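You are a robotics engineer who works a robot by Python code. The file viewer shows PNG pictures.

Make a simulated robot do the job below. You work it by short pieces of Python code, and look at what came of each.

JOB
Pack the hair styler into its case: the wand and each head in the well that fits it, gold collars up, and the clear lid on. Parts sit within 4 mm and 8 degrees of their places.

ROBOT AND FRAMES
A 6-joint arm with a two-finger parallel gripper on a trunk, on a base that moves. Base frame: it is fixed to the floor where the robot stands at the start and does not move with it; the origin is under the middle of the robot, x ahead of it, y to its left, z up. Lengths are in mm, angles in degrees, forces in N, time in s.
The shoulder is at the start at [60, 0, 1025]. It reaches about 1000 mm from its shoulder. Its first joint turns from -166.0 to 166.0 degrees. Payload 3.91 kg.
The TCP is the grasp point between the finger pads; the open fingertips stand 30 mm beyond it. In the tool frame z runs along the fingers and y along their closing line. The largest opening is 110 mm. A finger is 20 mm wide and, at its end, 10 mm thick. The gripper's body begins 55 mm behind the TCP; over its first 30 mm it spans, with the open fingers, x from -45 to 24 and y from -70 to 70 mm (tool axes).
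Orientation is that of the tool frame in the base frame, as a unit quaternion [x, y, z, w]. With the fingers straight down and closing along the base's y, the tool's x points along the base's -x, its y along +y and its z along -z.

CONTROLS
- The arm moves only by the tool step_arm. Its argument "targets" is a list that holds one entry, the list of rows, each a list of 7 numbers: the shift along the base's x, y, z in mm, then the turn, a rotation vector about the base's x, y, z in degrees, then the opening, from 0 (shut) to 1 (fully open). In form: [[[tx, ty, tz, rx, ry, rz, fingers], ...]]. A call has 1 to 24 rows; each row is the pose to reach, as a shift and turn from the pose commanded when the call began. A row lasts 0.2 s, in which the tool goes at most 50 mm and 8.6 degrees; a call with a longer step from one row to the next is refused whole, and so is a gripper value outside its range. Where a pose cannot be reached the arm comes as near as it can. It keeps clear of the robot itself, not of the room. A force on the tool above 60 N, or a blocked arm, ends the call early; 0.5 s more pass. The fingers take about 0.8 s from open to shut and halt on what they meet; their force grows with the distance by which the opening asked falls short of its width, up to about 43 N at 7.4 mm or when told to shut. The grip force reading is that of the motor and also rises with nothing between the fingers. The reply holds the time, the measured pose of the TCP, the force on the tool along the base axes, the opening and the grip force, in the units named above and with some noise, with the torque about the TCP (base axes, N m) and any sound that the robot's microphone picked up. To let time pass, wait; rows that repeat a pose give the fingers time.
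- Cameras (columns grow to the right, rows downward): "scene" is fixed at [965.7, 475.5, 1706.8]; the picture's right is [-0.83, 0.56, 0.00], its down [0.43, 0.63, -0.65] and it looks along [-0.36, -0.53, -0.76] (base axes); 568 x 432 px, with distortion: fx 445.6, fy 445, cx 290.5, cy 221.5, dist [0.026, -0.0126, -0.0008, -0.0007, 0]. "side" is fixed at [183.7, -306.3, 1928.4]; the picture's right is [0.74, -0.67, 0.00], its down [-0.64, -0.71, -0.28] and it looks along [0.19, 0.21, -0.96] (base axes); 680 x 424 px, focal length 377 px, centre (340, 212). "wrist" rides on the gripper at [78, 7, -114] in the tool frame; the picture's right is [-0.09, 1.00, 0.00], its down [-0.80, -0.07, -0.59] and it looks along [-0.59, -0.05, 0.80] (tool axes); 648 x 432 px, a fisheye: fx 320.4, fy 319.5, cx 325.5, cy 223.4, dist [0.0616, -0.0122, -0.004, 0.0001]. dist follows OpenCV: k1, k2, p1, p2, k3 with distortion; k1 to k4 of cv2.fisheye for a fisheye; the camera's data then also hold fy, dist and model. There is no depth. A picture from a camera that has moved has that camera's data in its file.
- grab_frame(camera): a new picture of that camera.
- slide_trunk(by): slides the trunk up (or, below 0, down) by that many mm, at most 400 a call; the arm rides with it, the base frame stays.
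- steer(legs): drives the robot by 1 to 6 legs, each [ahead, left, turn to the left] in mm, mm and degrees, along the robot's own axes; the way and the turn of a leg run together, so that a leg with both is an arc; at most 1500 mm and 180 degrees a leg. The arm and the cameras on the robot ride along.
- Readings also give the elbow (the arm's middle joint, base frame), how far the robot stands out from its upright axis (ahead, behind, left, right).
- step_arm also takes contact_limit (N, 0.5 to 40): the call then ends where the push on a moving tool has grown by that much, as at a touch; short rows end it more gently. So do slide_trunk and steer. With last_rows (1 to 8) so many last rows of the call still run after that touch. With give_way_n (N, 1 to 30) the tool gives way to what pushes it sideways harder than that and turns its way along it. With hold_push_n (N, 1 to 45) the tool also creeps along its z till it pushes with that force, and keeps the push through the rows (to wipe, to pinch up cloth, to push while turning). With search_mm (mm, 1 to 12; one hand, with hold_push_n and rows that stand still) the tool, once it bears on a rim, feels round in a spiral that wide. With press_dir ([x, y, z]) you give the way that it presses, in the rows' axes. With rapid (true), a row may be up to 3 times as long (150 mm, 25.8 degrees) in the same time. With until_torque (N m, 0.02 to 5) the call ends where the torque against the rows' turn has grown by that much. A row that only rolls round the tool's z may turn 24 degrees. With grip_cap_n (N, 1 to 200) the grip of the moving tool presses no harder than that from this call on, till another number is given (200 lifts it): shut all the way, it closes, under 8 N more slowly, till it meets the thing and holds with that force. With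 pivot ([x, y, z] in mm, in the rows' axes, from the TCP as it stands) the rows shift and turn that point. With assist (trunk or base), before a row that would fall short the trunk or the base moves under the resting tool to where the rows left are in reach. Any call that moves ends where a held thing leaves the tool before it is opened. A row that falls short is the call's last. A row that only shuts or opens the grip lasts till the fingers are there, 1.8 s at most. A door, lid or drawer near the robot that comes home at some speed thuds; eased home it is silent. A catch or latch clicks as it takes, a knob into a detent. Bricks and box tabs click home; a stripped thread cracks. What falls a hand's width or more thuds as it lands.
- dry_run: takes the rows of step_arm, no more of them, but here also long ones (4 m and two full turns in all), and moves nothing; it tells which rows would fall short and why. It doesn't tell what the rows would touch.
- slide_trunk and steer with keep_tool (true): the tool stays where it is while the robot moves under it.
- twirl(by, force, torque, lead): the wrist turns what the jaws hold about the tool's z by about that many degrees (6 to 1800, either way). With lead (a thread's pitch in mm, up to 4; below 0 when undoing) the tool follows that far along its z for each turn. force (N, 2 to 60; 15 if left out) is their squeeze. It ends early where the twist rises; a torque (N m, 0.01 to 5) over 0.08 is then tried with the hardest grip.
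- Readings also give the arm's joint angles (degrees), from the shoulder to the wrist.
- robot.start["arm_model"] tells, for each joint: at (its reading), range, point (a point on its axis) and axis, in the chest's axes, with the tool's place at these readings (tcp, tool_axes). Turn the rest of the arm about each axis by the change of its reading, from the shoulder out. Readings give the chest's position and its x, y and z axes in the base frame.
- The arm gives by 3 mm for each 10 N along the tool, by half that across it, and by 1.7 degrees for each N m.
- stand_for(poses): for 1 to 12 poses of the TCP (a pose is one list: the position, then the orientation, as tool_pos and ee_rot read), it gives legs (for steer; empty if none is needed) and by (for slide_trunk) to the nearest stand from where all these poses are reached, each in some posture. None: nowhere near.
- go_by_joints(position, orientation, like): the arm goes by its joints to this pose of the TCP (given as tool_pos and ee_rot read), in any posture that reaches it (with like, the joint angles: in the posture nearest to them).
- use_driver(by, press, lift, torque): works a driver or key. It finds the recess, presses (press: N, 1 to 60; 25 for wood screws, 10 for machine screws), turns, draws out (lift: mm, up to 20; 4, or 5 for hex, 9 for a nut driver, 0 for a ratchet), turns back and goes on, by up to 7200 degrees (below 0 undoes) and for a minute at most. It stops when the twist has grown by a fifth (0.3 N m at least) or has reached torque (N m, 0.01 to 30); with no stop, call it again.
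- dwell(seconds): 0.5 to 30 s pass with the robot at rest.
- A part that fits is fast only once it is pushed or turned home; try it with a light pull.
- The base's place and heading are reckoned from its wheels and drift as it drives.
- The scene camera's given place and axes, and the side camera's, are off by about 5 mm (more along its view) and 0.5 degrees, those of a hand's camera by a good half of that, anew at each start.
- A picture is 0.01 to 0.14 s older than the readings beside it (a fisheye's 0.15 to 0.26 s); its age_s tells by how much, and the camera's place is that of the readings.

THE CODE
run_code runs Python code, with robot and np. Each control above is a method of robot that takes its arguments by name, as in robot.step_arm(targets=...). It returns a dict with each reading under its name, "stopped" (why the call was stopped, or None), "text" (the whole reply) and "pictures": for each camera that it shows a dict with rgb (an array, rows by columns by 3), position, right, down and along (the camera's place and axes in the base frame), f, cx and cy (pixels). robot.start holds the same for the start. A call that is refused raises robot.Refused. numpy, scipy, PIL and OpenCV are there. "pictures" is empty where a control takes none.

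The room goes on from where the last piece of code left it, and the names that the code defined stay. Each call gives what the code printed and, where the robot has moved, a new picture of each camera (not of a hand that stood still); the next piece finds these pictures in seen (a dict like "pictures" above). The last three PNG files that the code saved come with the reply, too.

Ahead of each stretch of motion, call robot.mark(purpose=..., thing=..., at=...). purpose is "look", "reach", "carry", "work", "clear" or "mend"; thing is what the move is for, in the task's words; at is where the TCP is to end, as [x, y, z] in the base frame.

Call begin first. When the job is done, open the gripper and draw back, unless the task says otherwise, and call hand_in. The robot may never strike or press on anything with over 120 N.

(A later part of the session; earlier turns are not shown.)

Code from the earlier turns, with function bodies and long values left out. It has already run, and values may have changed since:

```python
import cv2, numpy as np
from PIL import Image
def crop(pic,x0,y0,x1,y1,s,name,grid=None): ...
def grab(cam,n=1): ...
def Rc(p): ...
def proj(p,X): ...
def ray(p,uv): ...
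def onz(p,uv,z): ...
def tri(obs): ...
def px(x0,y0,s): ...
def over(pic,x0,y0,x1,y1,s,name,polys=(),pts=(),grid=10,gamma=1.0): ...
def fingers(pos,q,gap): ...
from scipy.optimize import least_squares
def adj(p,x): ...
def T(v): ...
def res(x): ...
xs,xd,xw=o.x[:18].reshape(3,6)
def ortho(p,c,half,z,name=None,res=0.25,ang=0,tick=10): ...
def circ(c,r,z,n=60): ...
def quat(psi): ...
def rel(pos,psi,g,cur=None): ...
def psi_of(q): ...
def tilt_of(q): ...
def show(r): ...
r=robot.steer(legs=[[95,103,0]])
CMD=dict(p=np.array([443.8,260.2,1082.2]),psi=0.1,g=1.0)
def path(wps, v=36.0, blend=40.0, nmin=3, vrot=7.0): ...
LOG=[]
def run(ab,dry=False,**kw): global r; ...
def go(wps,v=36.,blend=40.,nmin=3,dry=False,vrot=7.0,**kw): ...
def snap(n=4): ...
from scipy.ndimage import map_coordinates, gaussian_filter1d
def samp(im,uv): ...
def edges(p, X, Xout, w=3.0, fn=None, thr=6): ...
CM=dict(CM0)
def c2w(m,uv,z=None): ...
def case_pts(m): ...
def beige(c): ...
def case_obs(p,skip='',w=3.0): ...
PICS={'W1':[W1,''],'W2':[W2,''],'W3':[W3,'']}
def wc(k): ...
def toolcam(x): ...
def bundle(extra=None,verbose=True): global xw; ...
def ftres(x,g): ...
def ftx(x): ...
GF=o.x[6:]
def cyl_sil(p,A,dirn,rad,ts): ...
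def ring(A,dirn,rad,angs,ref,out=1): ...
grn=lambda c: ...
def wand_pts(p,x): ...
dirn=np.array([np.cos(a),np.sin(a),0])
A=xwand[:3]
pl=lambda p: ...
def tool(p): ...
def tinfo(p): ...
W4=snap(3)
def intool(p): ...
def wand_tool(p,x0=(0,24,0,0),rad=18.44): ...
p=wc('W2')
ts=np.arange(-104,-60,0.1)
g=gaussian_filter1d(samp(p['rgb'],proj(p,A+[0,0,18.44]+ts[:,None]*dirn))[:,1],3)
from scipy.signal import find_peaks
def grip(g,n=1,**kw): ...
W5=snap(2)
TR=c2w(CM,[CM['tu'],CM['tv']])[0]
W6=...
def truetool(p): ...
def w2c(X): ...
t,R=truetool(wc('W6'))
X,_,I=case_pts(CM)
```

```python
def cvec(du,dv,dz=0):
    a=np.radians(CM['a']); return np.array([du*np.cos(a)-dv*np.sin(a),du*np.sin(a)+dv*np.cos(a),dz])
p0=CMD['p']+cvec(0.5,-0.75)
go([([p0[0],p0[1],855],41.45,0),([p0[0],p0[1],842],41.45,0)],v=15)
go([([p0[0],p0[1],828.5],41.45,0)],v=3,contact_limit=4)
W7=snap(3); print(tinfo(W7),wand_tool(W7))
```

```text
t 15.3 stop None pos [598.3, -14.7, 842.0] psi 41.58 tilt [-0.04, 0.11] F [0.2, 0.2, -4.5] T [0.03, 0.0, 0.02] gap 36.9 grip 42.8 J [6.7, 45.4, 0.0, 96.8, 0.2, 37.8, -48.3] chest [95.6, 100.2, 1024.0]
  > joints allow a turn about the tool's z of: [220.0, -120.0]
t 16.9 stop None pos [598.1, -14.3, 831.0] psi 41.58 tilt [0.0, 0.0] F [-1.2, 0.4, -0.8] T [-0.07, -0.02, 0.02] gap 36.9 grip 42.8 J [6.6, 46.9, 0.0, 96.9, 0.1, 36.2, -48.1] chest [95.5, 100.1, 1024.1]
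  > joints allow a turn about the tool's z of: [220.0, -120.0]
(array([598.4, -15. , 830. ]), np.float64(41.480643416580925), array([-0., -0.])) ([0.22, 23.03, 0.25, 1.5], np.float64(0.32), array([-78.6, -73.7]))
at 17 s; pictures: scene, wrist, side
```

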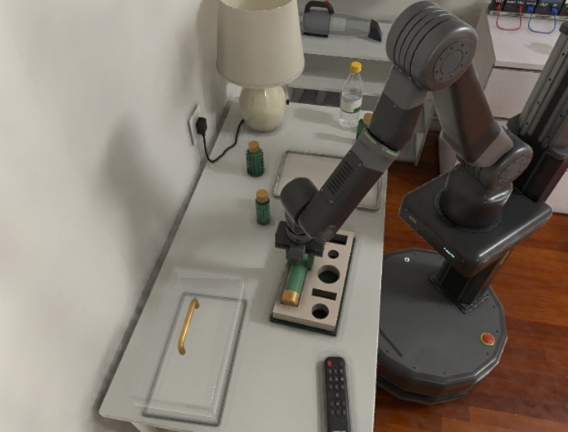

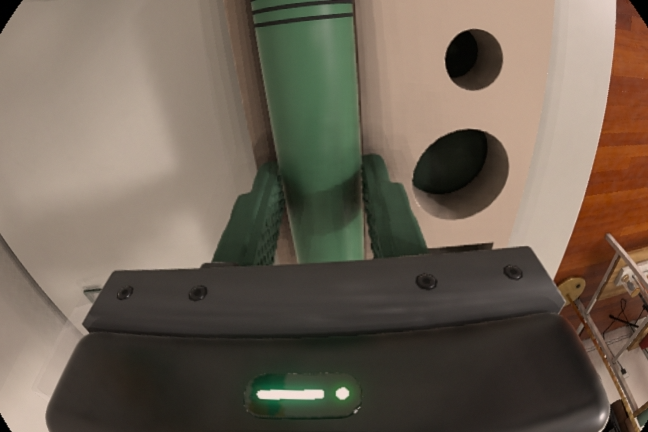

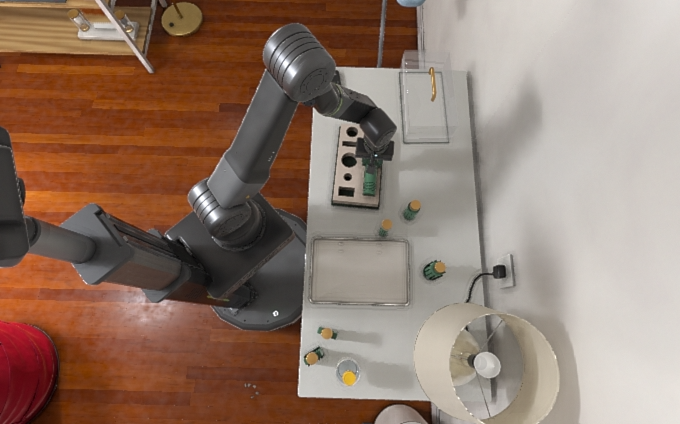

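```python
robot.mark(purpose='clear',thing='wand',at=[598,-15,880])
p0=CMD['p'].copy(); p0[2]=830.3
run(np.array([np.r_[p0,CMD['psi'],0.43]]*3))
robot.mark(purpose='reach',thing='medium barrel head',at=[579,-216,879])
go([(p0+[0,0,60],41.5,0.46),([588,-130,950],42,0.55),([580,-215,925],42,0.55)],blend=[30,50])
W8=snap(5); print(tinfo(W8))
crop(W8,150,0,648,280,2.5,'a.png',20)
crop(seen['side'] if False else grab('side',3),320,115,430,245,8,'b.png',10)
```

```text
t 17.8 stop None pos [598.1, -13.8, 831.3] psi 41.58 tilt [-0.15, 0.07] F [0.6, -0.3, 0.4] T [0.01, 0.01, -0.03] gap 47.2 grip 0.1 J [6.5, 46.9, 0.0, 96.8, 0.0, 36.3, -48.0] chest [95.5, 100.2, 1024.0]
  > mean force: [-0.05, 0.03, -0.31]
  > joints allow a turn about the tool's z of: [220.0, -120.0]
t 20.3 stop None pos [580.7, -216.5, 925.0] psi 42.20 tilt [-0.15, 0.07] F [-0.5, 0.4, 0.3] T [0.02, -0.02, -0.01] gap 59.9 grip 0.0 J [29.8, 42.9, 0.0, 81.3, -0.2, 55.8, -71.6] chest [95.7, 100.4, 1026.3]
  > joints allow a turn about the tool's z of: [240.0, -100.0]
(array([ 580.6, -217.6,  926.6]), np.float64(42.111036592600584), array([-0.3, -0.1]))
at 20 s; pictures: scene, wrist, side, a.png, b.png
```

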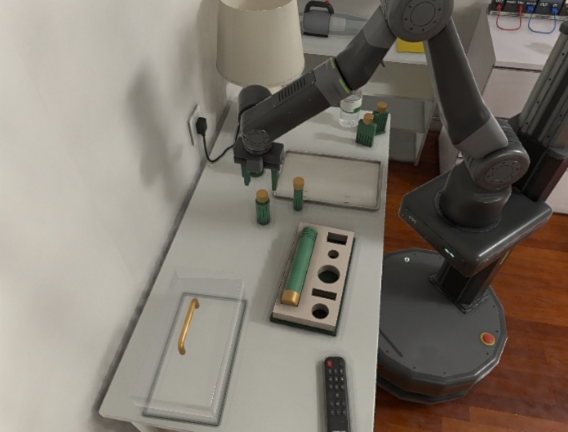

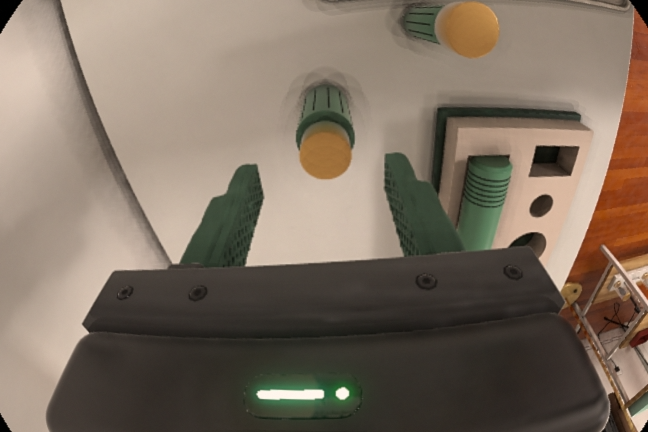

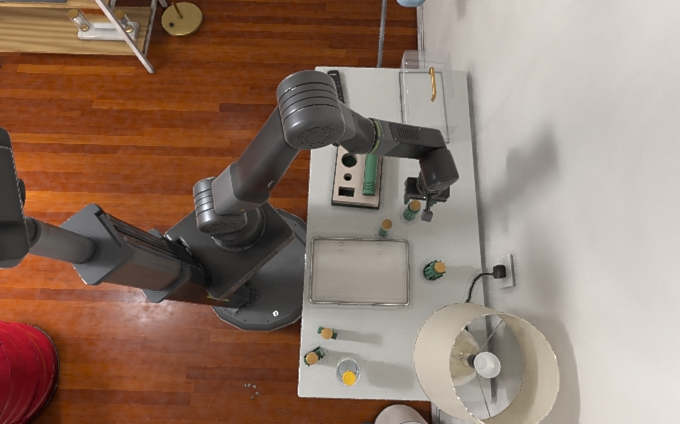

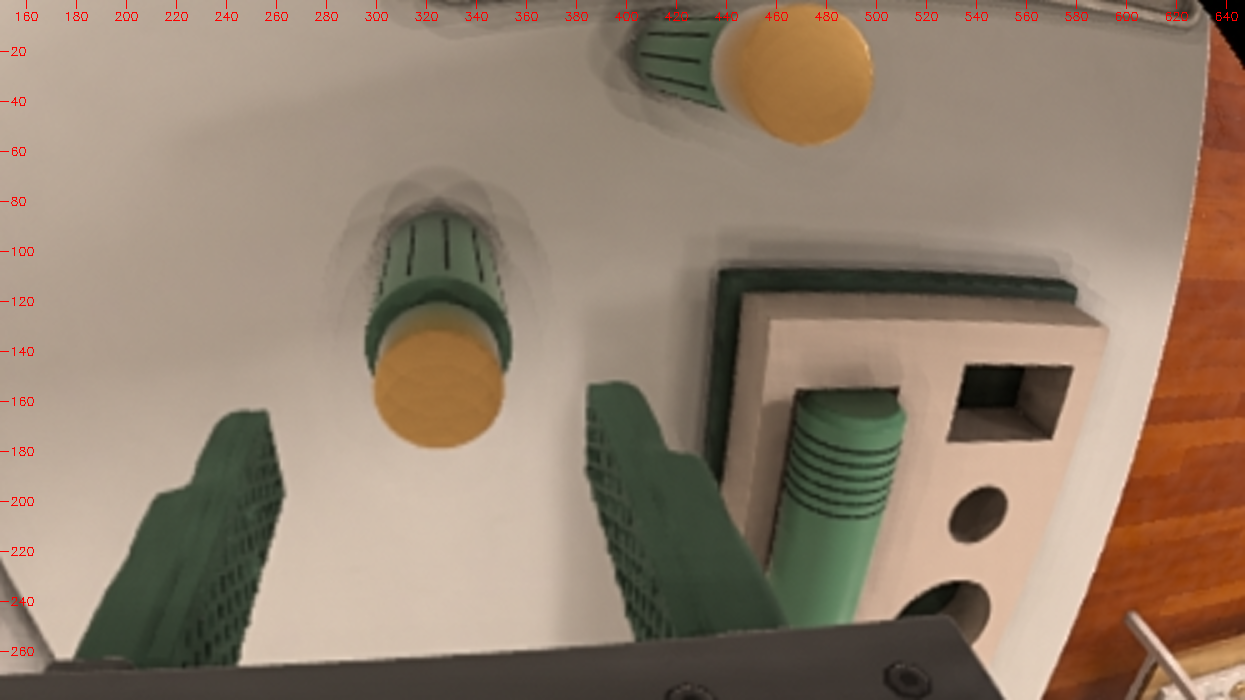

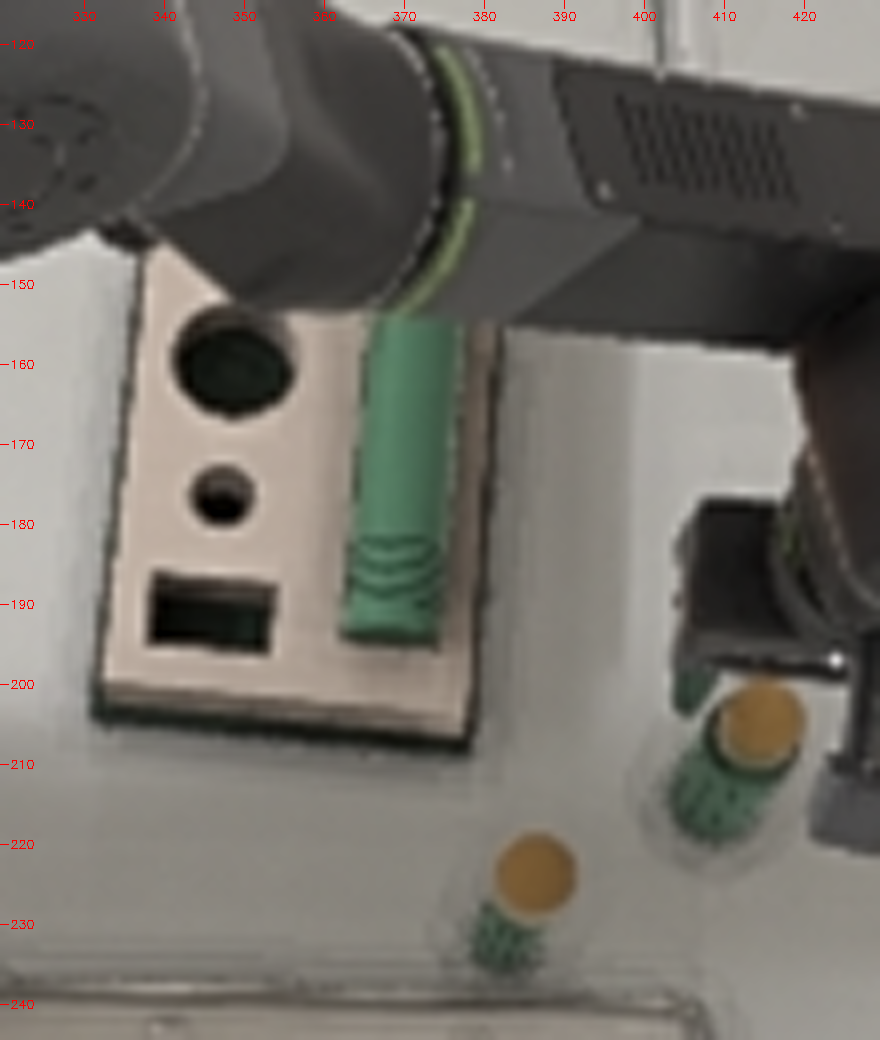

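```python
PICS['W8']=[W8,'tfm']
ob=bundle(lambda x:ftres(x,GF),verbose=False); ob=bundle(lambda x:ftres(x,GF))
UP=np.array([0,0,1.])
gold=lambda c:-(c[...,0]-c[...,2])
def rim(p,c,rad,angs,axis=UP):
    X,_=ring(np.array(c,float),axis,rad,np.array(angs,float),p['position']-c); Xo,_=ring(np.array(c,float),axis,rad+.5,np.array(angs,float),p['position']-c); return X,Xo
def fit(parts,x,wins=(6,3,2),prior=None,verbose=True):
    # parts: list of (pic, fn(x)->(X,Xo), colour fn)
    x=np.array(x,float)
    for w_ in wins:
        ob=[]
        for p,fn,cf in parts:
            X,Xo=fn(x); e,ok,ci,co,no=edges(p,X,Xo,w_,fn=cf,thr=2.5); ob.append((e,ok,no))
        def f(x):
            q=[((proj(p,fn(x)[0])-e)*no).sum(1)[ok] for (p,fn,cf),(e,ok,no) in zip(parts,ob)]
            if prior: q.append(prior(x))
            return np.concatenate(q)
        o=least_squares(f,x,loss='soft_l1',f_scale=0.4); x=o.x
    if verbose: print(np.round(x,2).tolist(),'rms',round(np.std(o.fun),2),[int(b[1].sum()) for b in ob])
    return x
far=np.linspace(95,265,25); near=np.linspace(-70,70,20)
p8,p1=wc('W8'),wc('W1')
parts=[(p,(lambda x,p=p:rim(p,x[:3],x[3],far)),gold) for p in(p8,p1)]
hM=fit(parts,[579,-216,868,15])
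hS=fit([(p,(lambda x,p=p:rim(p,x[:3],x[3],far)),gold) for p in(p8,p1)],[475,-201,868,15])
def hp(h,rb,zs=23,H=106): return [circ(h,h[3],h[2]),circ(h,rb,h[2]-zs),circ(h,h[3],h[2]-zs),circ(h,rb,h[2]-H)]
over(p8,280,60,380,190,8,'a.png',hp(hM,18));over(p1,0,120,100,245,8,'b.png',hp(hM,18)+hp(hS,12))
```

```text
cost 41.13423650389288 {'W1': 275, 'W2': 250, 'W3': 140, 'W6': 96, 'W8': 121}
xw [1.97, 0.73, 4.74, 0.17, 0.06, 0.1] [0.25, 0.28, 0.36, 0.09, 0.07, 0.07]
{'x': 571.06, 'y': -1.49, 'a': 41.94, 'z': 800.07, 'v': 44.0, 'ru': -92.3, 'rw': 31.83, 'rl': 51.8, 'su': -42.33, 'sd': 27.93, 'lu': 17.87, 'ld': 53.9, 'fu': 74.78, 'fw': 19.67, 'fl': 57.58, 'mu': 119.84, 'md': 39.54, 'tu': 11.5, 'tv': -27.88, 'tl': 221.94, 'tw': 40.06} [0.3 0.3 0.1 0.5]
W1 [-0.04, 0.0, 0.01, 0.01, 0.01, 0.02]
W2 [0.13, 0.28, -0.26, 0.09, -0.07, -0.03]
W3 [0.09, 0.31, -0.08, 0.03, -0.02, -0.12]
W6 [0.35, -0.15, 0.15, -0.02, -0.05, 0.0]
W8 [-0.11, -0.4, 0.2, -0.1, 0.07, 0.09]
[580.61, -215.84, 869.01, 14.96] rms 0.28 [25, 25]
[475.4, -200.97, 869.13, 14.88] rms 0.18 [22, 25]
at 20 s; pictures: a.png, b.png
```

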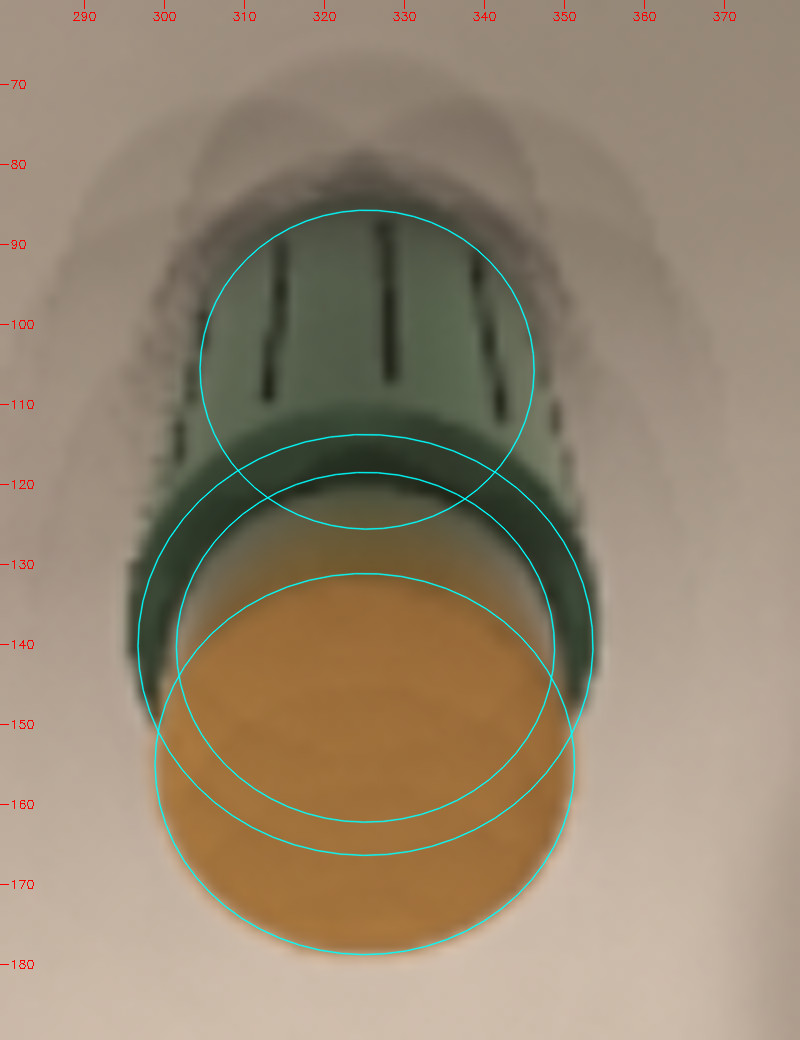

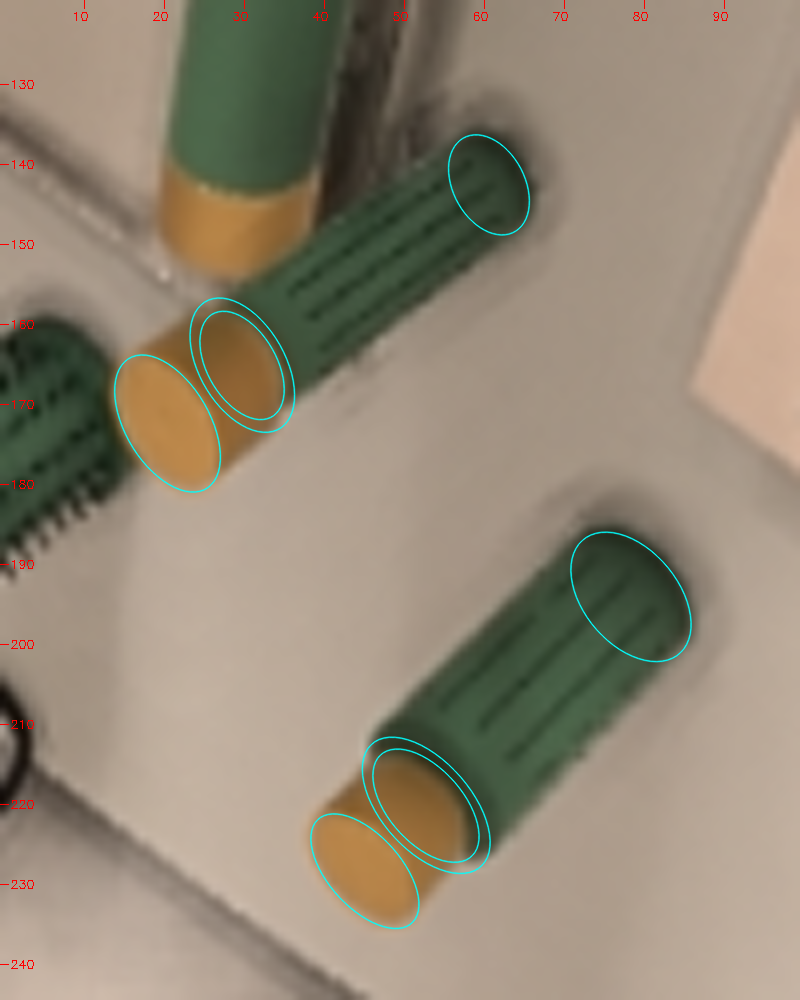

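```python
t,R=truetool(p8); print(t,CMD['p'])
tg=np.r_[CMD['p'][:2]+0.7*(hM[:2]-t[:2])+0.3*(hM[:2]-CMD['p'][:2]),881.5]
go([(tg+[0,0,20],42,0.45),(tg,42,0.42)],v=18,blend=10)
grip(0)
W9=snap(3)
WM=c2w(CM,[CM['mu'],CM['v']])[0]; print(WM)
robot.mark(purpose='carry',thing='medium barrel head',at=[WM[0],WM[1],892])
if 26<r['finger_gap']<33:
    p0=CMD['p'].copy()
    go([(p0+[0,0,85],42,0),([WM[0]-4,WM[1]-25,968],42,0),([WM[0],WM[1],936],42,0)],v=34,blend=[40,30])
    W10=snap(5); print(tinfo(W10))
    crop(W10,220,20,440,280,5,'a.png',10); crop(W9,220,20,440,280,5,'b.png',10)
```

```text
[ 580.5 -218.1  926.1] [ 580. -215.  925.]
t 21.6 stop None pos [581.0, -215.4, 882.6] psi 42.09 tilt [-0.07, -0.15] F [0.3, 0.3, 0.7] T [-0.04, 0.01, 0.0] gap 46.7 grip 0.1 J [29.5, 46.8, 0.0, 82.9, -0.2, 50.1, -71.4] chest [95.7, 100.3, 1026.4]
  > joints allow a turn about the tool's z of: [240.0, -100.0]
t 22.6 stop None pos [580.7, -215.6, 882.5] psi 42.09 tilt [-0.11, -0.04] F [-0.1, 0.2, 0.5] T [0.02, -0.06, 0.01] gap 28.0 grip 42.8 J [29.6, 46.8, 0.0, 82.8, -0.2, 50.3, -71.5] chest [95.7, 100.3, 1026.3]
  > mean force: [0.23, 0.12, 0.11]
  > joints allow a turn about the tool's z of: [240.0, -100.0]
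[630.8 111.3 800.1]
t 24.4 stop stopped in row 7: the held thing left the tool; the commanded pose is now the measured one pos [591.4, -135.0, 966.6] psi 42.09 tilt [-0.21, -0.08] F [-1.1, -0.8, -0.2] T [0.0, 0.02, -0.02] gap 0.0 grip 33.1 J [20.9, 35.8, 0.0, 85.7, -0.2, 58.5, -62.8] chest [95.6, 100.5, 1026.3]
  > joints allow a turn about the tool's z of: [230.0, -110.0]
  > stopped in row 7: the held thing left the tool; the commanded pose is now the measured one
(array([ 593.2, -136.4,  966.1]), np.float64(42.13598626272947), array([-0.2, -0.1]))
at 25 s; pictures: scene, wrist, side, a.png, b.png
```

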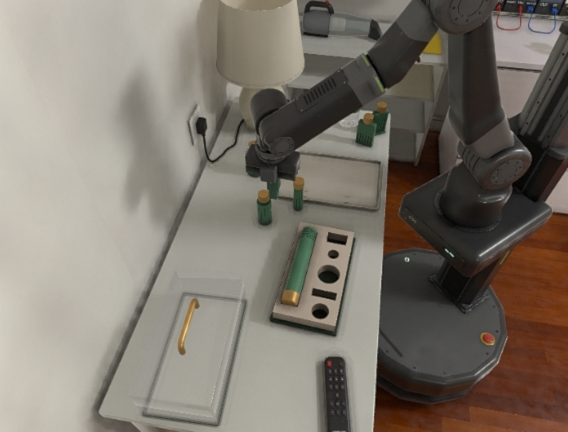

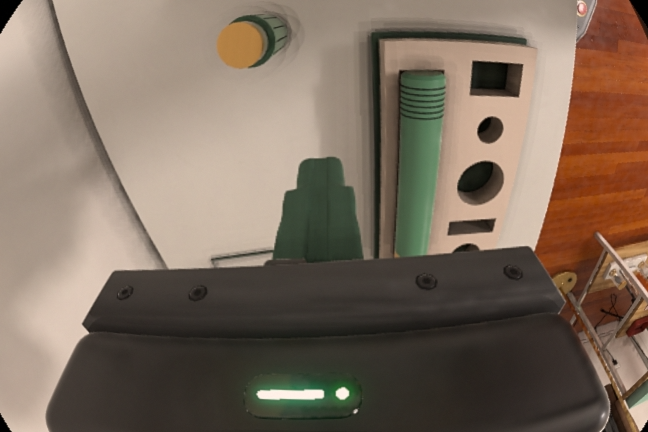

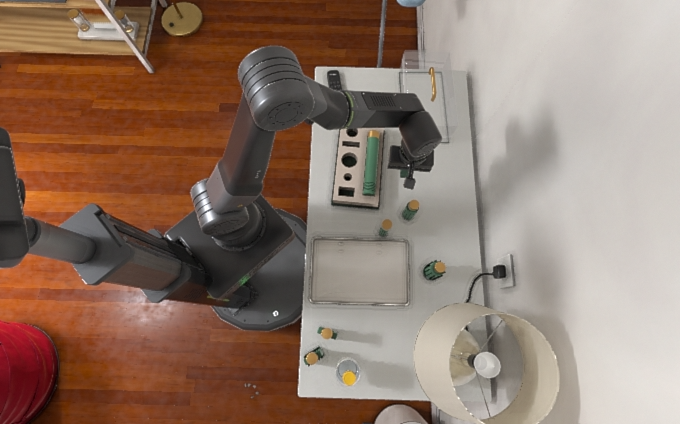

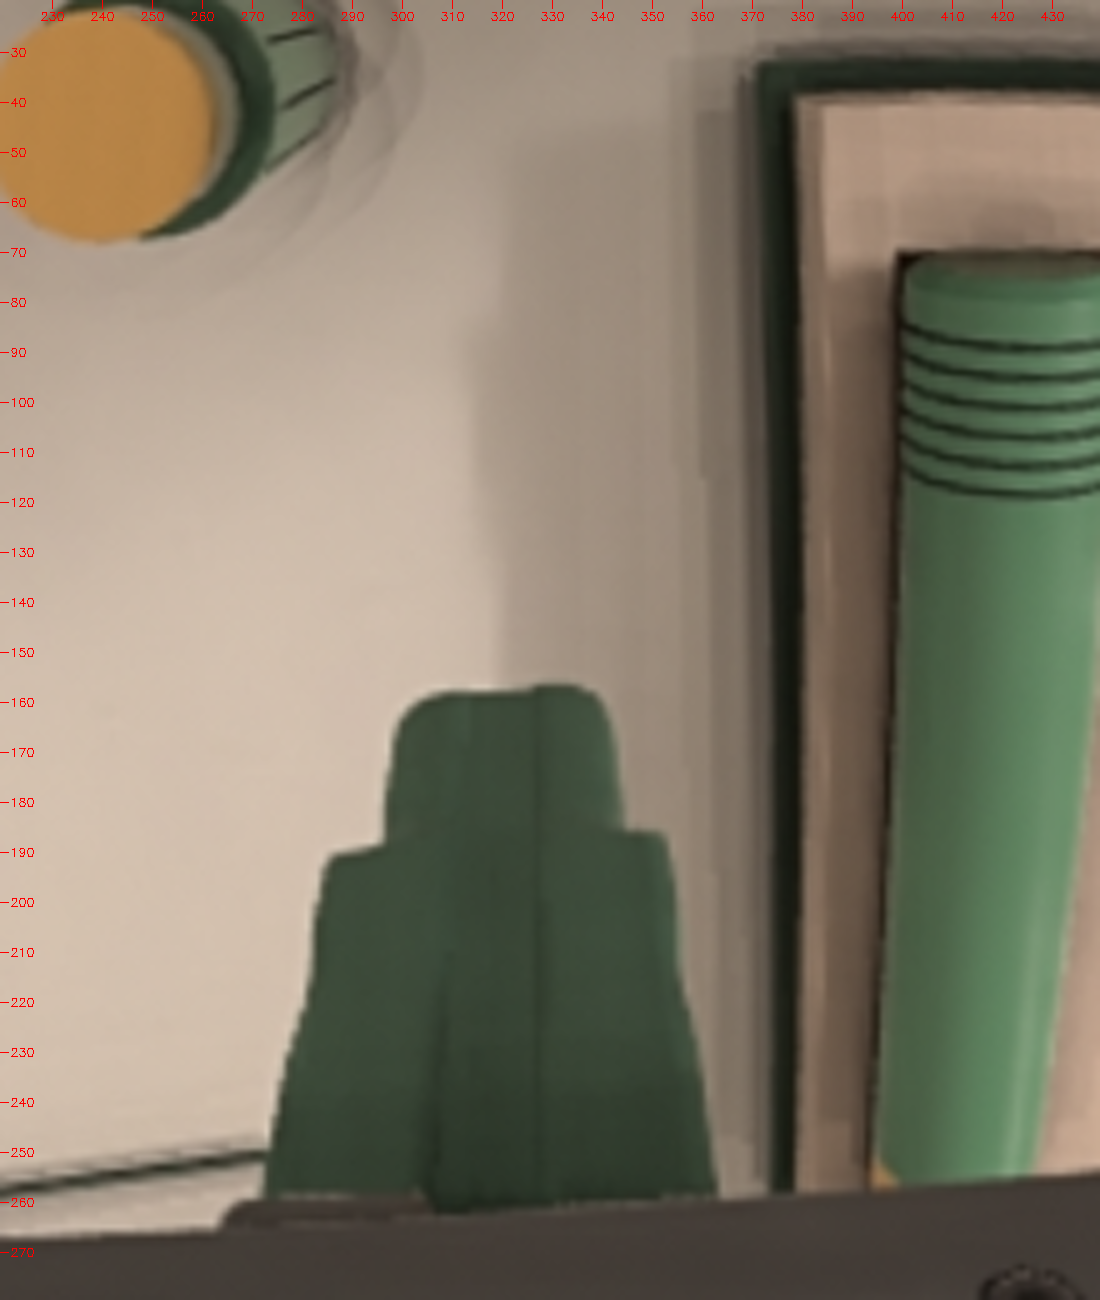

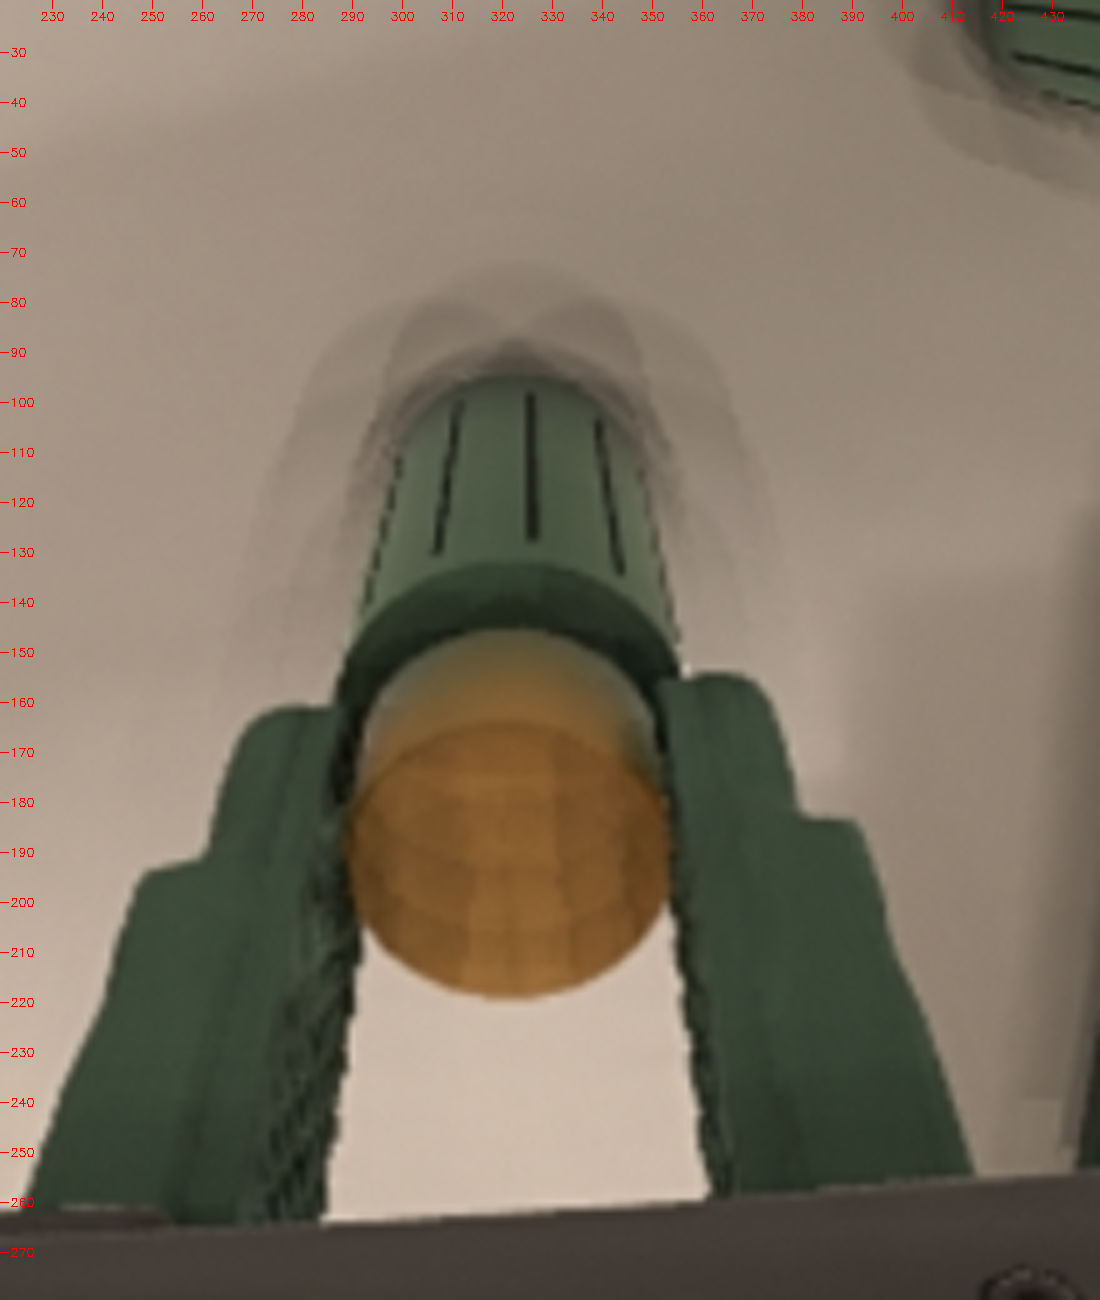

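```python
PICS['W10']=[W10,'tm']
ob=bundle(lambda x:ftres(x,GF),verbose=False); ob=bundle(lambda x:ftres(x,GF))
p10=wc('W10')
hM2=fit([(p10,(lambda x:rim(p10,np.r_[x[:2],869.],x[2],far)),gold)],[579,-213,15])
p9=intool(W9); ZT=np.array([0,0,-1.])
x9=fit([(p9,(lambda x:rim(p9,x[:3],14.95,np.r_[np.linspace(120,240,20),np.linspace(-55,55,20)],ZT)),None)],[0,0,13])
for l in LOG[-3:]: print(l['text'],'\n')
over(p9,270,80,380,230,8,'a.png',[circ(x9,15,x9[2]),circ(x9,15,x9[2]+21),circ(x9,18,x9[2]+106),circ(x9,18.5,x9[2]+21)])
crop(W10,200,0,310,90,8,'b.png',10)
```

```text
cost 48.00076501795393 {'W1': 275, 'W2': 250, 'W3': 140, 'W6': 96, 'W8': 121, 'W10': 221}
xw [1.96, 0.7, 4.8, 0.18, 0.05, 0.08] [0.24, 0.26, 0.35, 0.08, 0.07, 0.07]
{'x': 571.27, 'y': -1.62, 'a': 41.94, 'z': 799.9, 'v': 44.0, 'ru': -92.3, 'rw': 31.85, 'rl': 51.88, 'su': -42.31, 'sd': 27.92, 'lu': 17.89, 'ld': 53.88, 'fu': 74.95, 'fw': 19.65, 'fl': 57.88, 'mu': 119.95, 'md': 39.56, 'tu': 11.56, 'tv': -27.94, 'tl': 222.07, 'tw': 40.09} [0.3 0.3 0.1 0.5]
W1 [-0.02, 0.03, -0.02, 0.02, 0.01, 0.04]
W2 [0.12, 0.31, -0.25, 0.1, -0.06, -0.03]
W3 [0.07, 0.37, -0.02, 0.04, -0.01, -0.12]
W6 [0.21, -0.18, 0.24, -0.01, -0.02, 0.02]
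W8 [-0.21, -0.44, 0.25, -0.1, 0.1, 0.1]
W10 [0.35, 0.04, -0.11, -0.01, -0.09, -0.05]
[577.63, -212.34, 14.67] rms 0.07 [25]
[-1.47, -0.25, 15.26] rms 0.46 [39]
time_s: 21.6
tool_pos: [581.0, -215.4, 882.6]
ee_rot: [-0.359, 0.933, -0.001, -0.001]
wrist_force: [0.3, 0.3, 0.7]
ft_torque: [-0.04, 0.01, 0.0]
finger_gap: 46.7
gripper_force: 0.1
joint angles: [29.5, 46.8, 0.0, 82.9, -0.2, 50.1, -71.4]
elbow: [399.0, -36.5, 1356.5]
joints allow a turn about the tool's z of: [240.0, -100.0]
trunk travel left (down, up): [-440.0, 100.0]
robot x, y, heading: [96.4, 101.7, 0.3]
stands out: [576.0, 280.0, 280.0, 387.0]
chest position: [95.7, 100.3, 1026.4]
chest axes: [[1.0, 0.0018, -0.0012], [-0.0018, 1.0, 0.0011], [0.0012, -0.001, 1.0]] 

time_s: 22.6
tool_pos: [580.7, -215.6, 882.5]
ee_rot: [-0.359, 0.933, 0.0, -0.001]
wrist_force: [-0.1, 0.2, 0.5]
mean force: [0.23, 0.12, 0.11]
ft_torque: [0.02, -0.06, 0.01]
finger_gap: 28.0
gripper_force: 42.8
joint angles: [29.6, 46.8, 0.0, 82.8, -0.2, 50.3, -71.5]
elbow: [399.0, -36.5, 1356.5]
joints allow a turn about the tool's z of: [240.0, -100.0]
trunk travel left (down, up): [-440.0, 100.0]
robot x, y, heading: [96.4, 101.7, 0.3]
stands out: [576.0, 280.0, 280.0, 387.0]
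chest position: [95.7, 100.3, 1026.3]
chest axes: [[1.0, 0.0018, -0.0012], [-0.0018, 1.0, 0.0011], [0.0012, -0.0011, 1.0]] 

time_s: 24.4
tool_pos: [591.4, -135.0, 966.6]
ee_rot: [-0.359, 0.933, 0.0, -0.002]
wrist_force: [-1.1, -0.8, -0.2]
ft_torque: [0.0, 0.02, -0.02]
finger_gap: 0.0
gripper_force: 33.1
joint angles: [20.9, 35.8, 0.0, 85.7, -0.2, 58.5, -62.8]
elbow: [351.7, 27.6, 1400.3]
joints allow a turn about the tool's z of: [230.0, -110.0]
trunk travel left (down, up): [-440.0, 100.0]
robot x, y, heading: [96.4, 101.6, 0.3]
stands out: [575.0, 280.0, 280.0, 307.0]
chest position: [95.6, 100.5, 1026.3]
chest axes: [[1.0, 0.0019, -0.0011], [-0.0019, 1.0, 0.0008], [0.0011, -0.0008, 1.0]]
stopped in row 7: the held thing left the tool; the commanded pose is now the measured one
at 25 s; pictures: a.png, b.png
```

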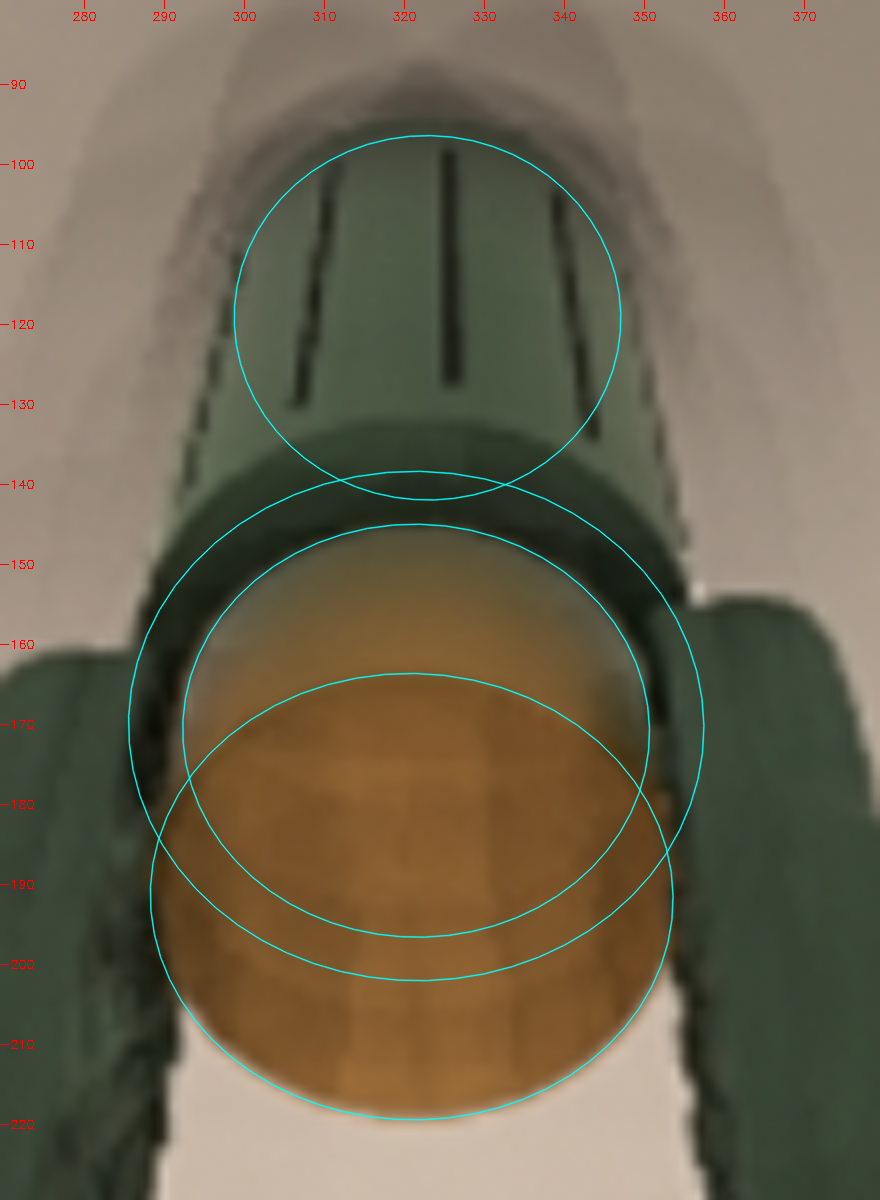

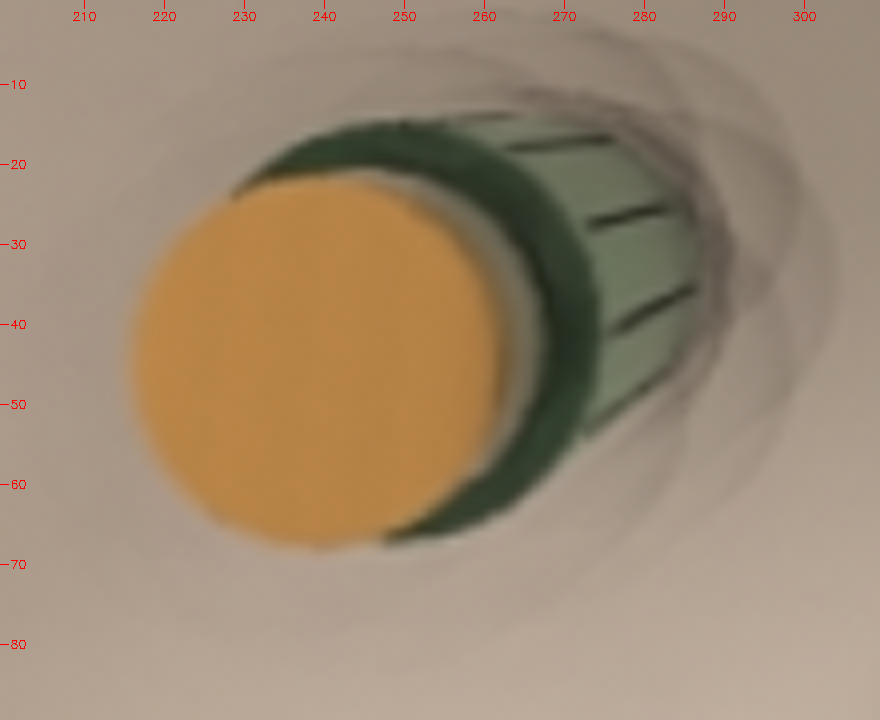

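```python
robot.mark(purpose='mend',thing='medium barrel head',at=[577.6,-212.3,853])
CMD['p']=np.array([592.3,-135.7,966.4]); CMD['psi']=42.1
tg=np.array([577.6,-212.3,930])
go([([581,-195,958],42,0.5),(tg,42,0.55)],v=22,blend=25)
W11=snap(4); p11=adj(W11,xw); t,R=truetool(p11)
h=fit([(p11,(lambda x:rim(p11,np.r_[x[:2],869.],x[2],far)),gold)],[578,-212,15]); print(t,h[:2]-t[:2],r['tool_pos'])
d_=h[:2]-t[:2]
if np.linalg.norm(d_)<5:
    tg=np.r_[CMD['p'][:2]+d_,852.5]
    go([(tg+[0,0,45],42,0.52),(tg,42,0.48)],v=22,blend=15)
    grip(0); W12=snap(2)
    go([(tg+[0,0,10],42,0)],v=5); W13=snap(3)
    Image.fromarray(np.hstack([W12['rgb'][40:280,230:420],W13['rgb'][40:280,230:420]])).resize((1330,840),Image.BICUBIC).save('a.png')
```

```text
t 26.8 stop None pos [577.9, -211.6, 930.9] psi 42.09 tilt [-0.17, -0.19] F [-0.2, 0.3, -0.6] T [0.02, 0.01, -0.01] gap 63.6 grip 0.0 J [29.4, 42.0, 0.0, 82.0, -0.2, 56.1, -71.3] chest [95.7, 100.3, 1026.3]
  > joints allow a turn about the tool's z of: [240.0, -100.0]
[578.27, -212.32, 14.7] rms 0.09 [25]
[ 578.7 -212.2  930.5] [-0.4 -0.1] [577.9, -211.6, 930.9]
t 28.5 stop None pos [577.0, -212.2, 853.3] psi 42.09 tilt [0.08, -0.21] F [0.0, 0.4, -0.6] T [0.0, 0.01, 0.03] gap 53.6 grip 0.1 J [29.4, 49.3, 0.0, 84.4, -0.3, 46.0, -71.2] chest [95.7, 100.3, 1026.3]
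  > joints allow a turn about the tool's z of: [240.0, -100.0]
t 30.0 stop None pos [577.3, -211.3, 852.8] psi 42.09 tilt [-0.21, -0.08] F [-0.2, -0.5, 0.0] T [0.03, 0.01, 0.01] gap 36.3 grip 43.3 J [29.4, 49.5, 0.0, 84.1, -0.2, 46.5, -71.3] chest [95.7, 100.3, 1026.3]
  > mean force: [-0.09, -0.02, 0.08]
  > joints allow a turn about the tool's z of: [240.0, -100.0]
t 31.1 stop None pos [577.8, -211.2, 861.9] psi 42.09 tilt [-0.21, -0.08] F [0.8, -0.7, -0.6] T [0.03, 0.01, 0.0] gap 36.3 grip 43.3 J [29.5, 48.4, 0.0, 84.1, -0.2, 47.6, -71.4] chest [95.8, 100.3, 1026.3]
  > joints allow a turn about the tool's z of: [240.0, -100.0]
at 31 s; pictures: scene, wrist, side, a.png
```

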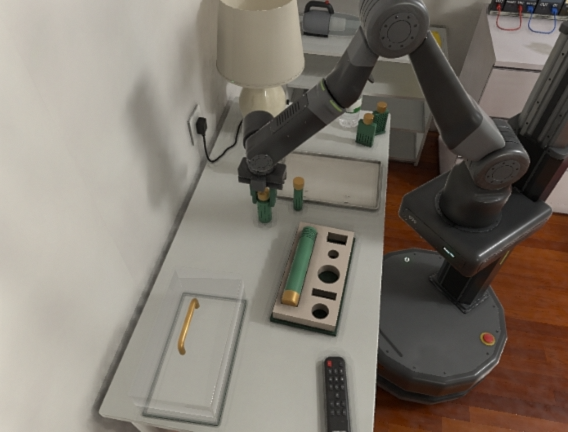

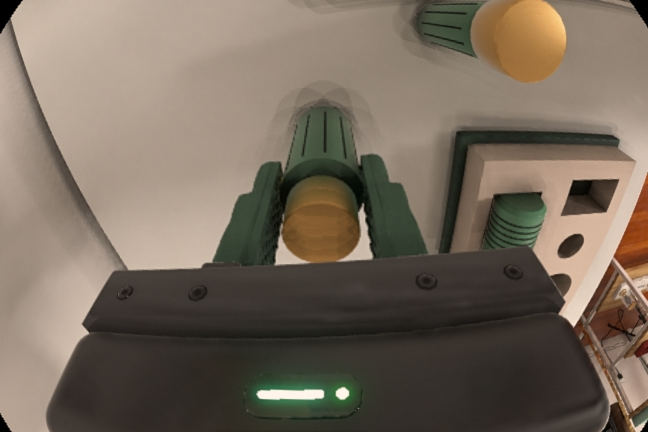

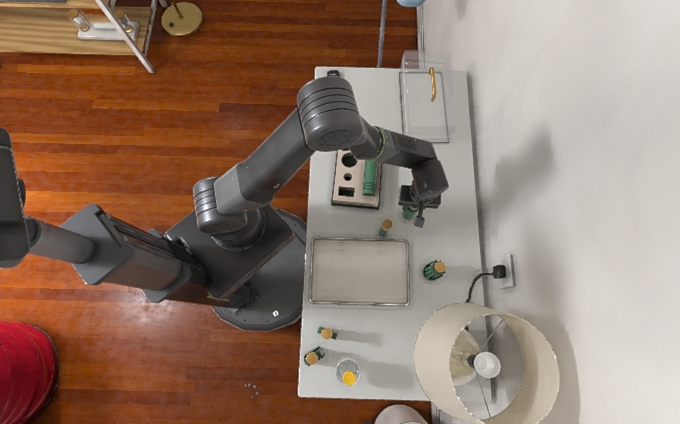

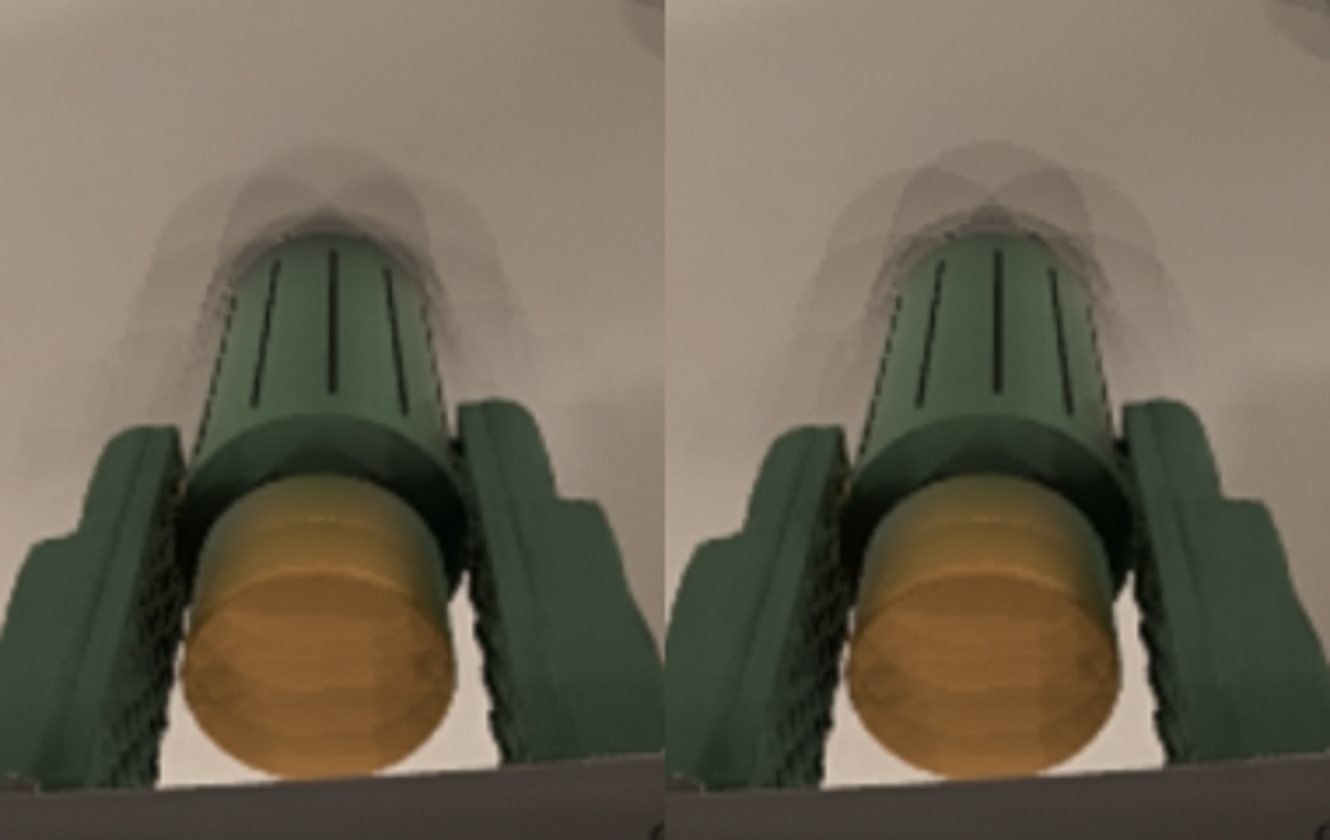

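```python
WM=c2w(CM,[CM['mu'],CM['v']])[0]
robot.mark(purpose='carry',thing='medium barrel head',at=[WM[0],WM[1],863])
p0=CMD['p'].copy()
go([([p0[0],p0[1],945],42,0),([WM[0]-3,WM[1]-15,945],42,0),([WM[0],WM[1],903],42,0)],v=30,blend=[40,25])
W14=snap(5); print(tinfo(W14))
crop(W14,220,20,440,280,5,'a.png',10)
```

```text
t 35.2 stop None pos [630.8, 111.9, 903.4] psi 42.09 tilt [-0.2, -0.44] F [0.9, 0.6, -0.5] T [0.0, -0.01, 0.01] gap 36.3 grip 43.0 J [-9.1, 39.8, 0.0, 92.2, -0.3, 48.2, -32.7] chest [95.3, 101.7, 1025.0]
  > joints allow a turn about the tool's z of: [200.0, -140.0]
(array([630.8, 111.2, 903.8]), np.float64(42.008660658881546), array([-0.2, -0.2]))
at 35 s; pictures: scene, wrist, side, a.png
```

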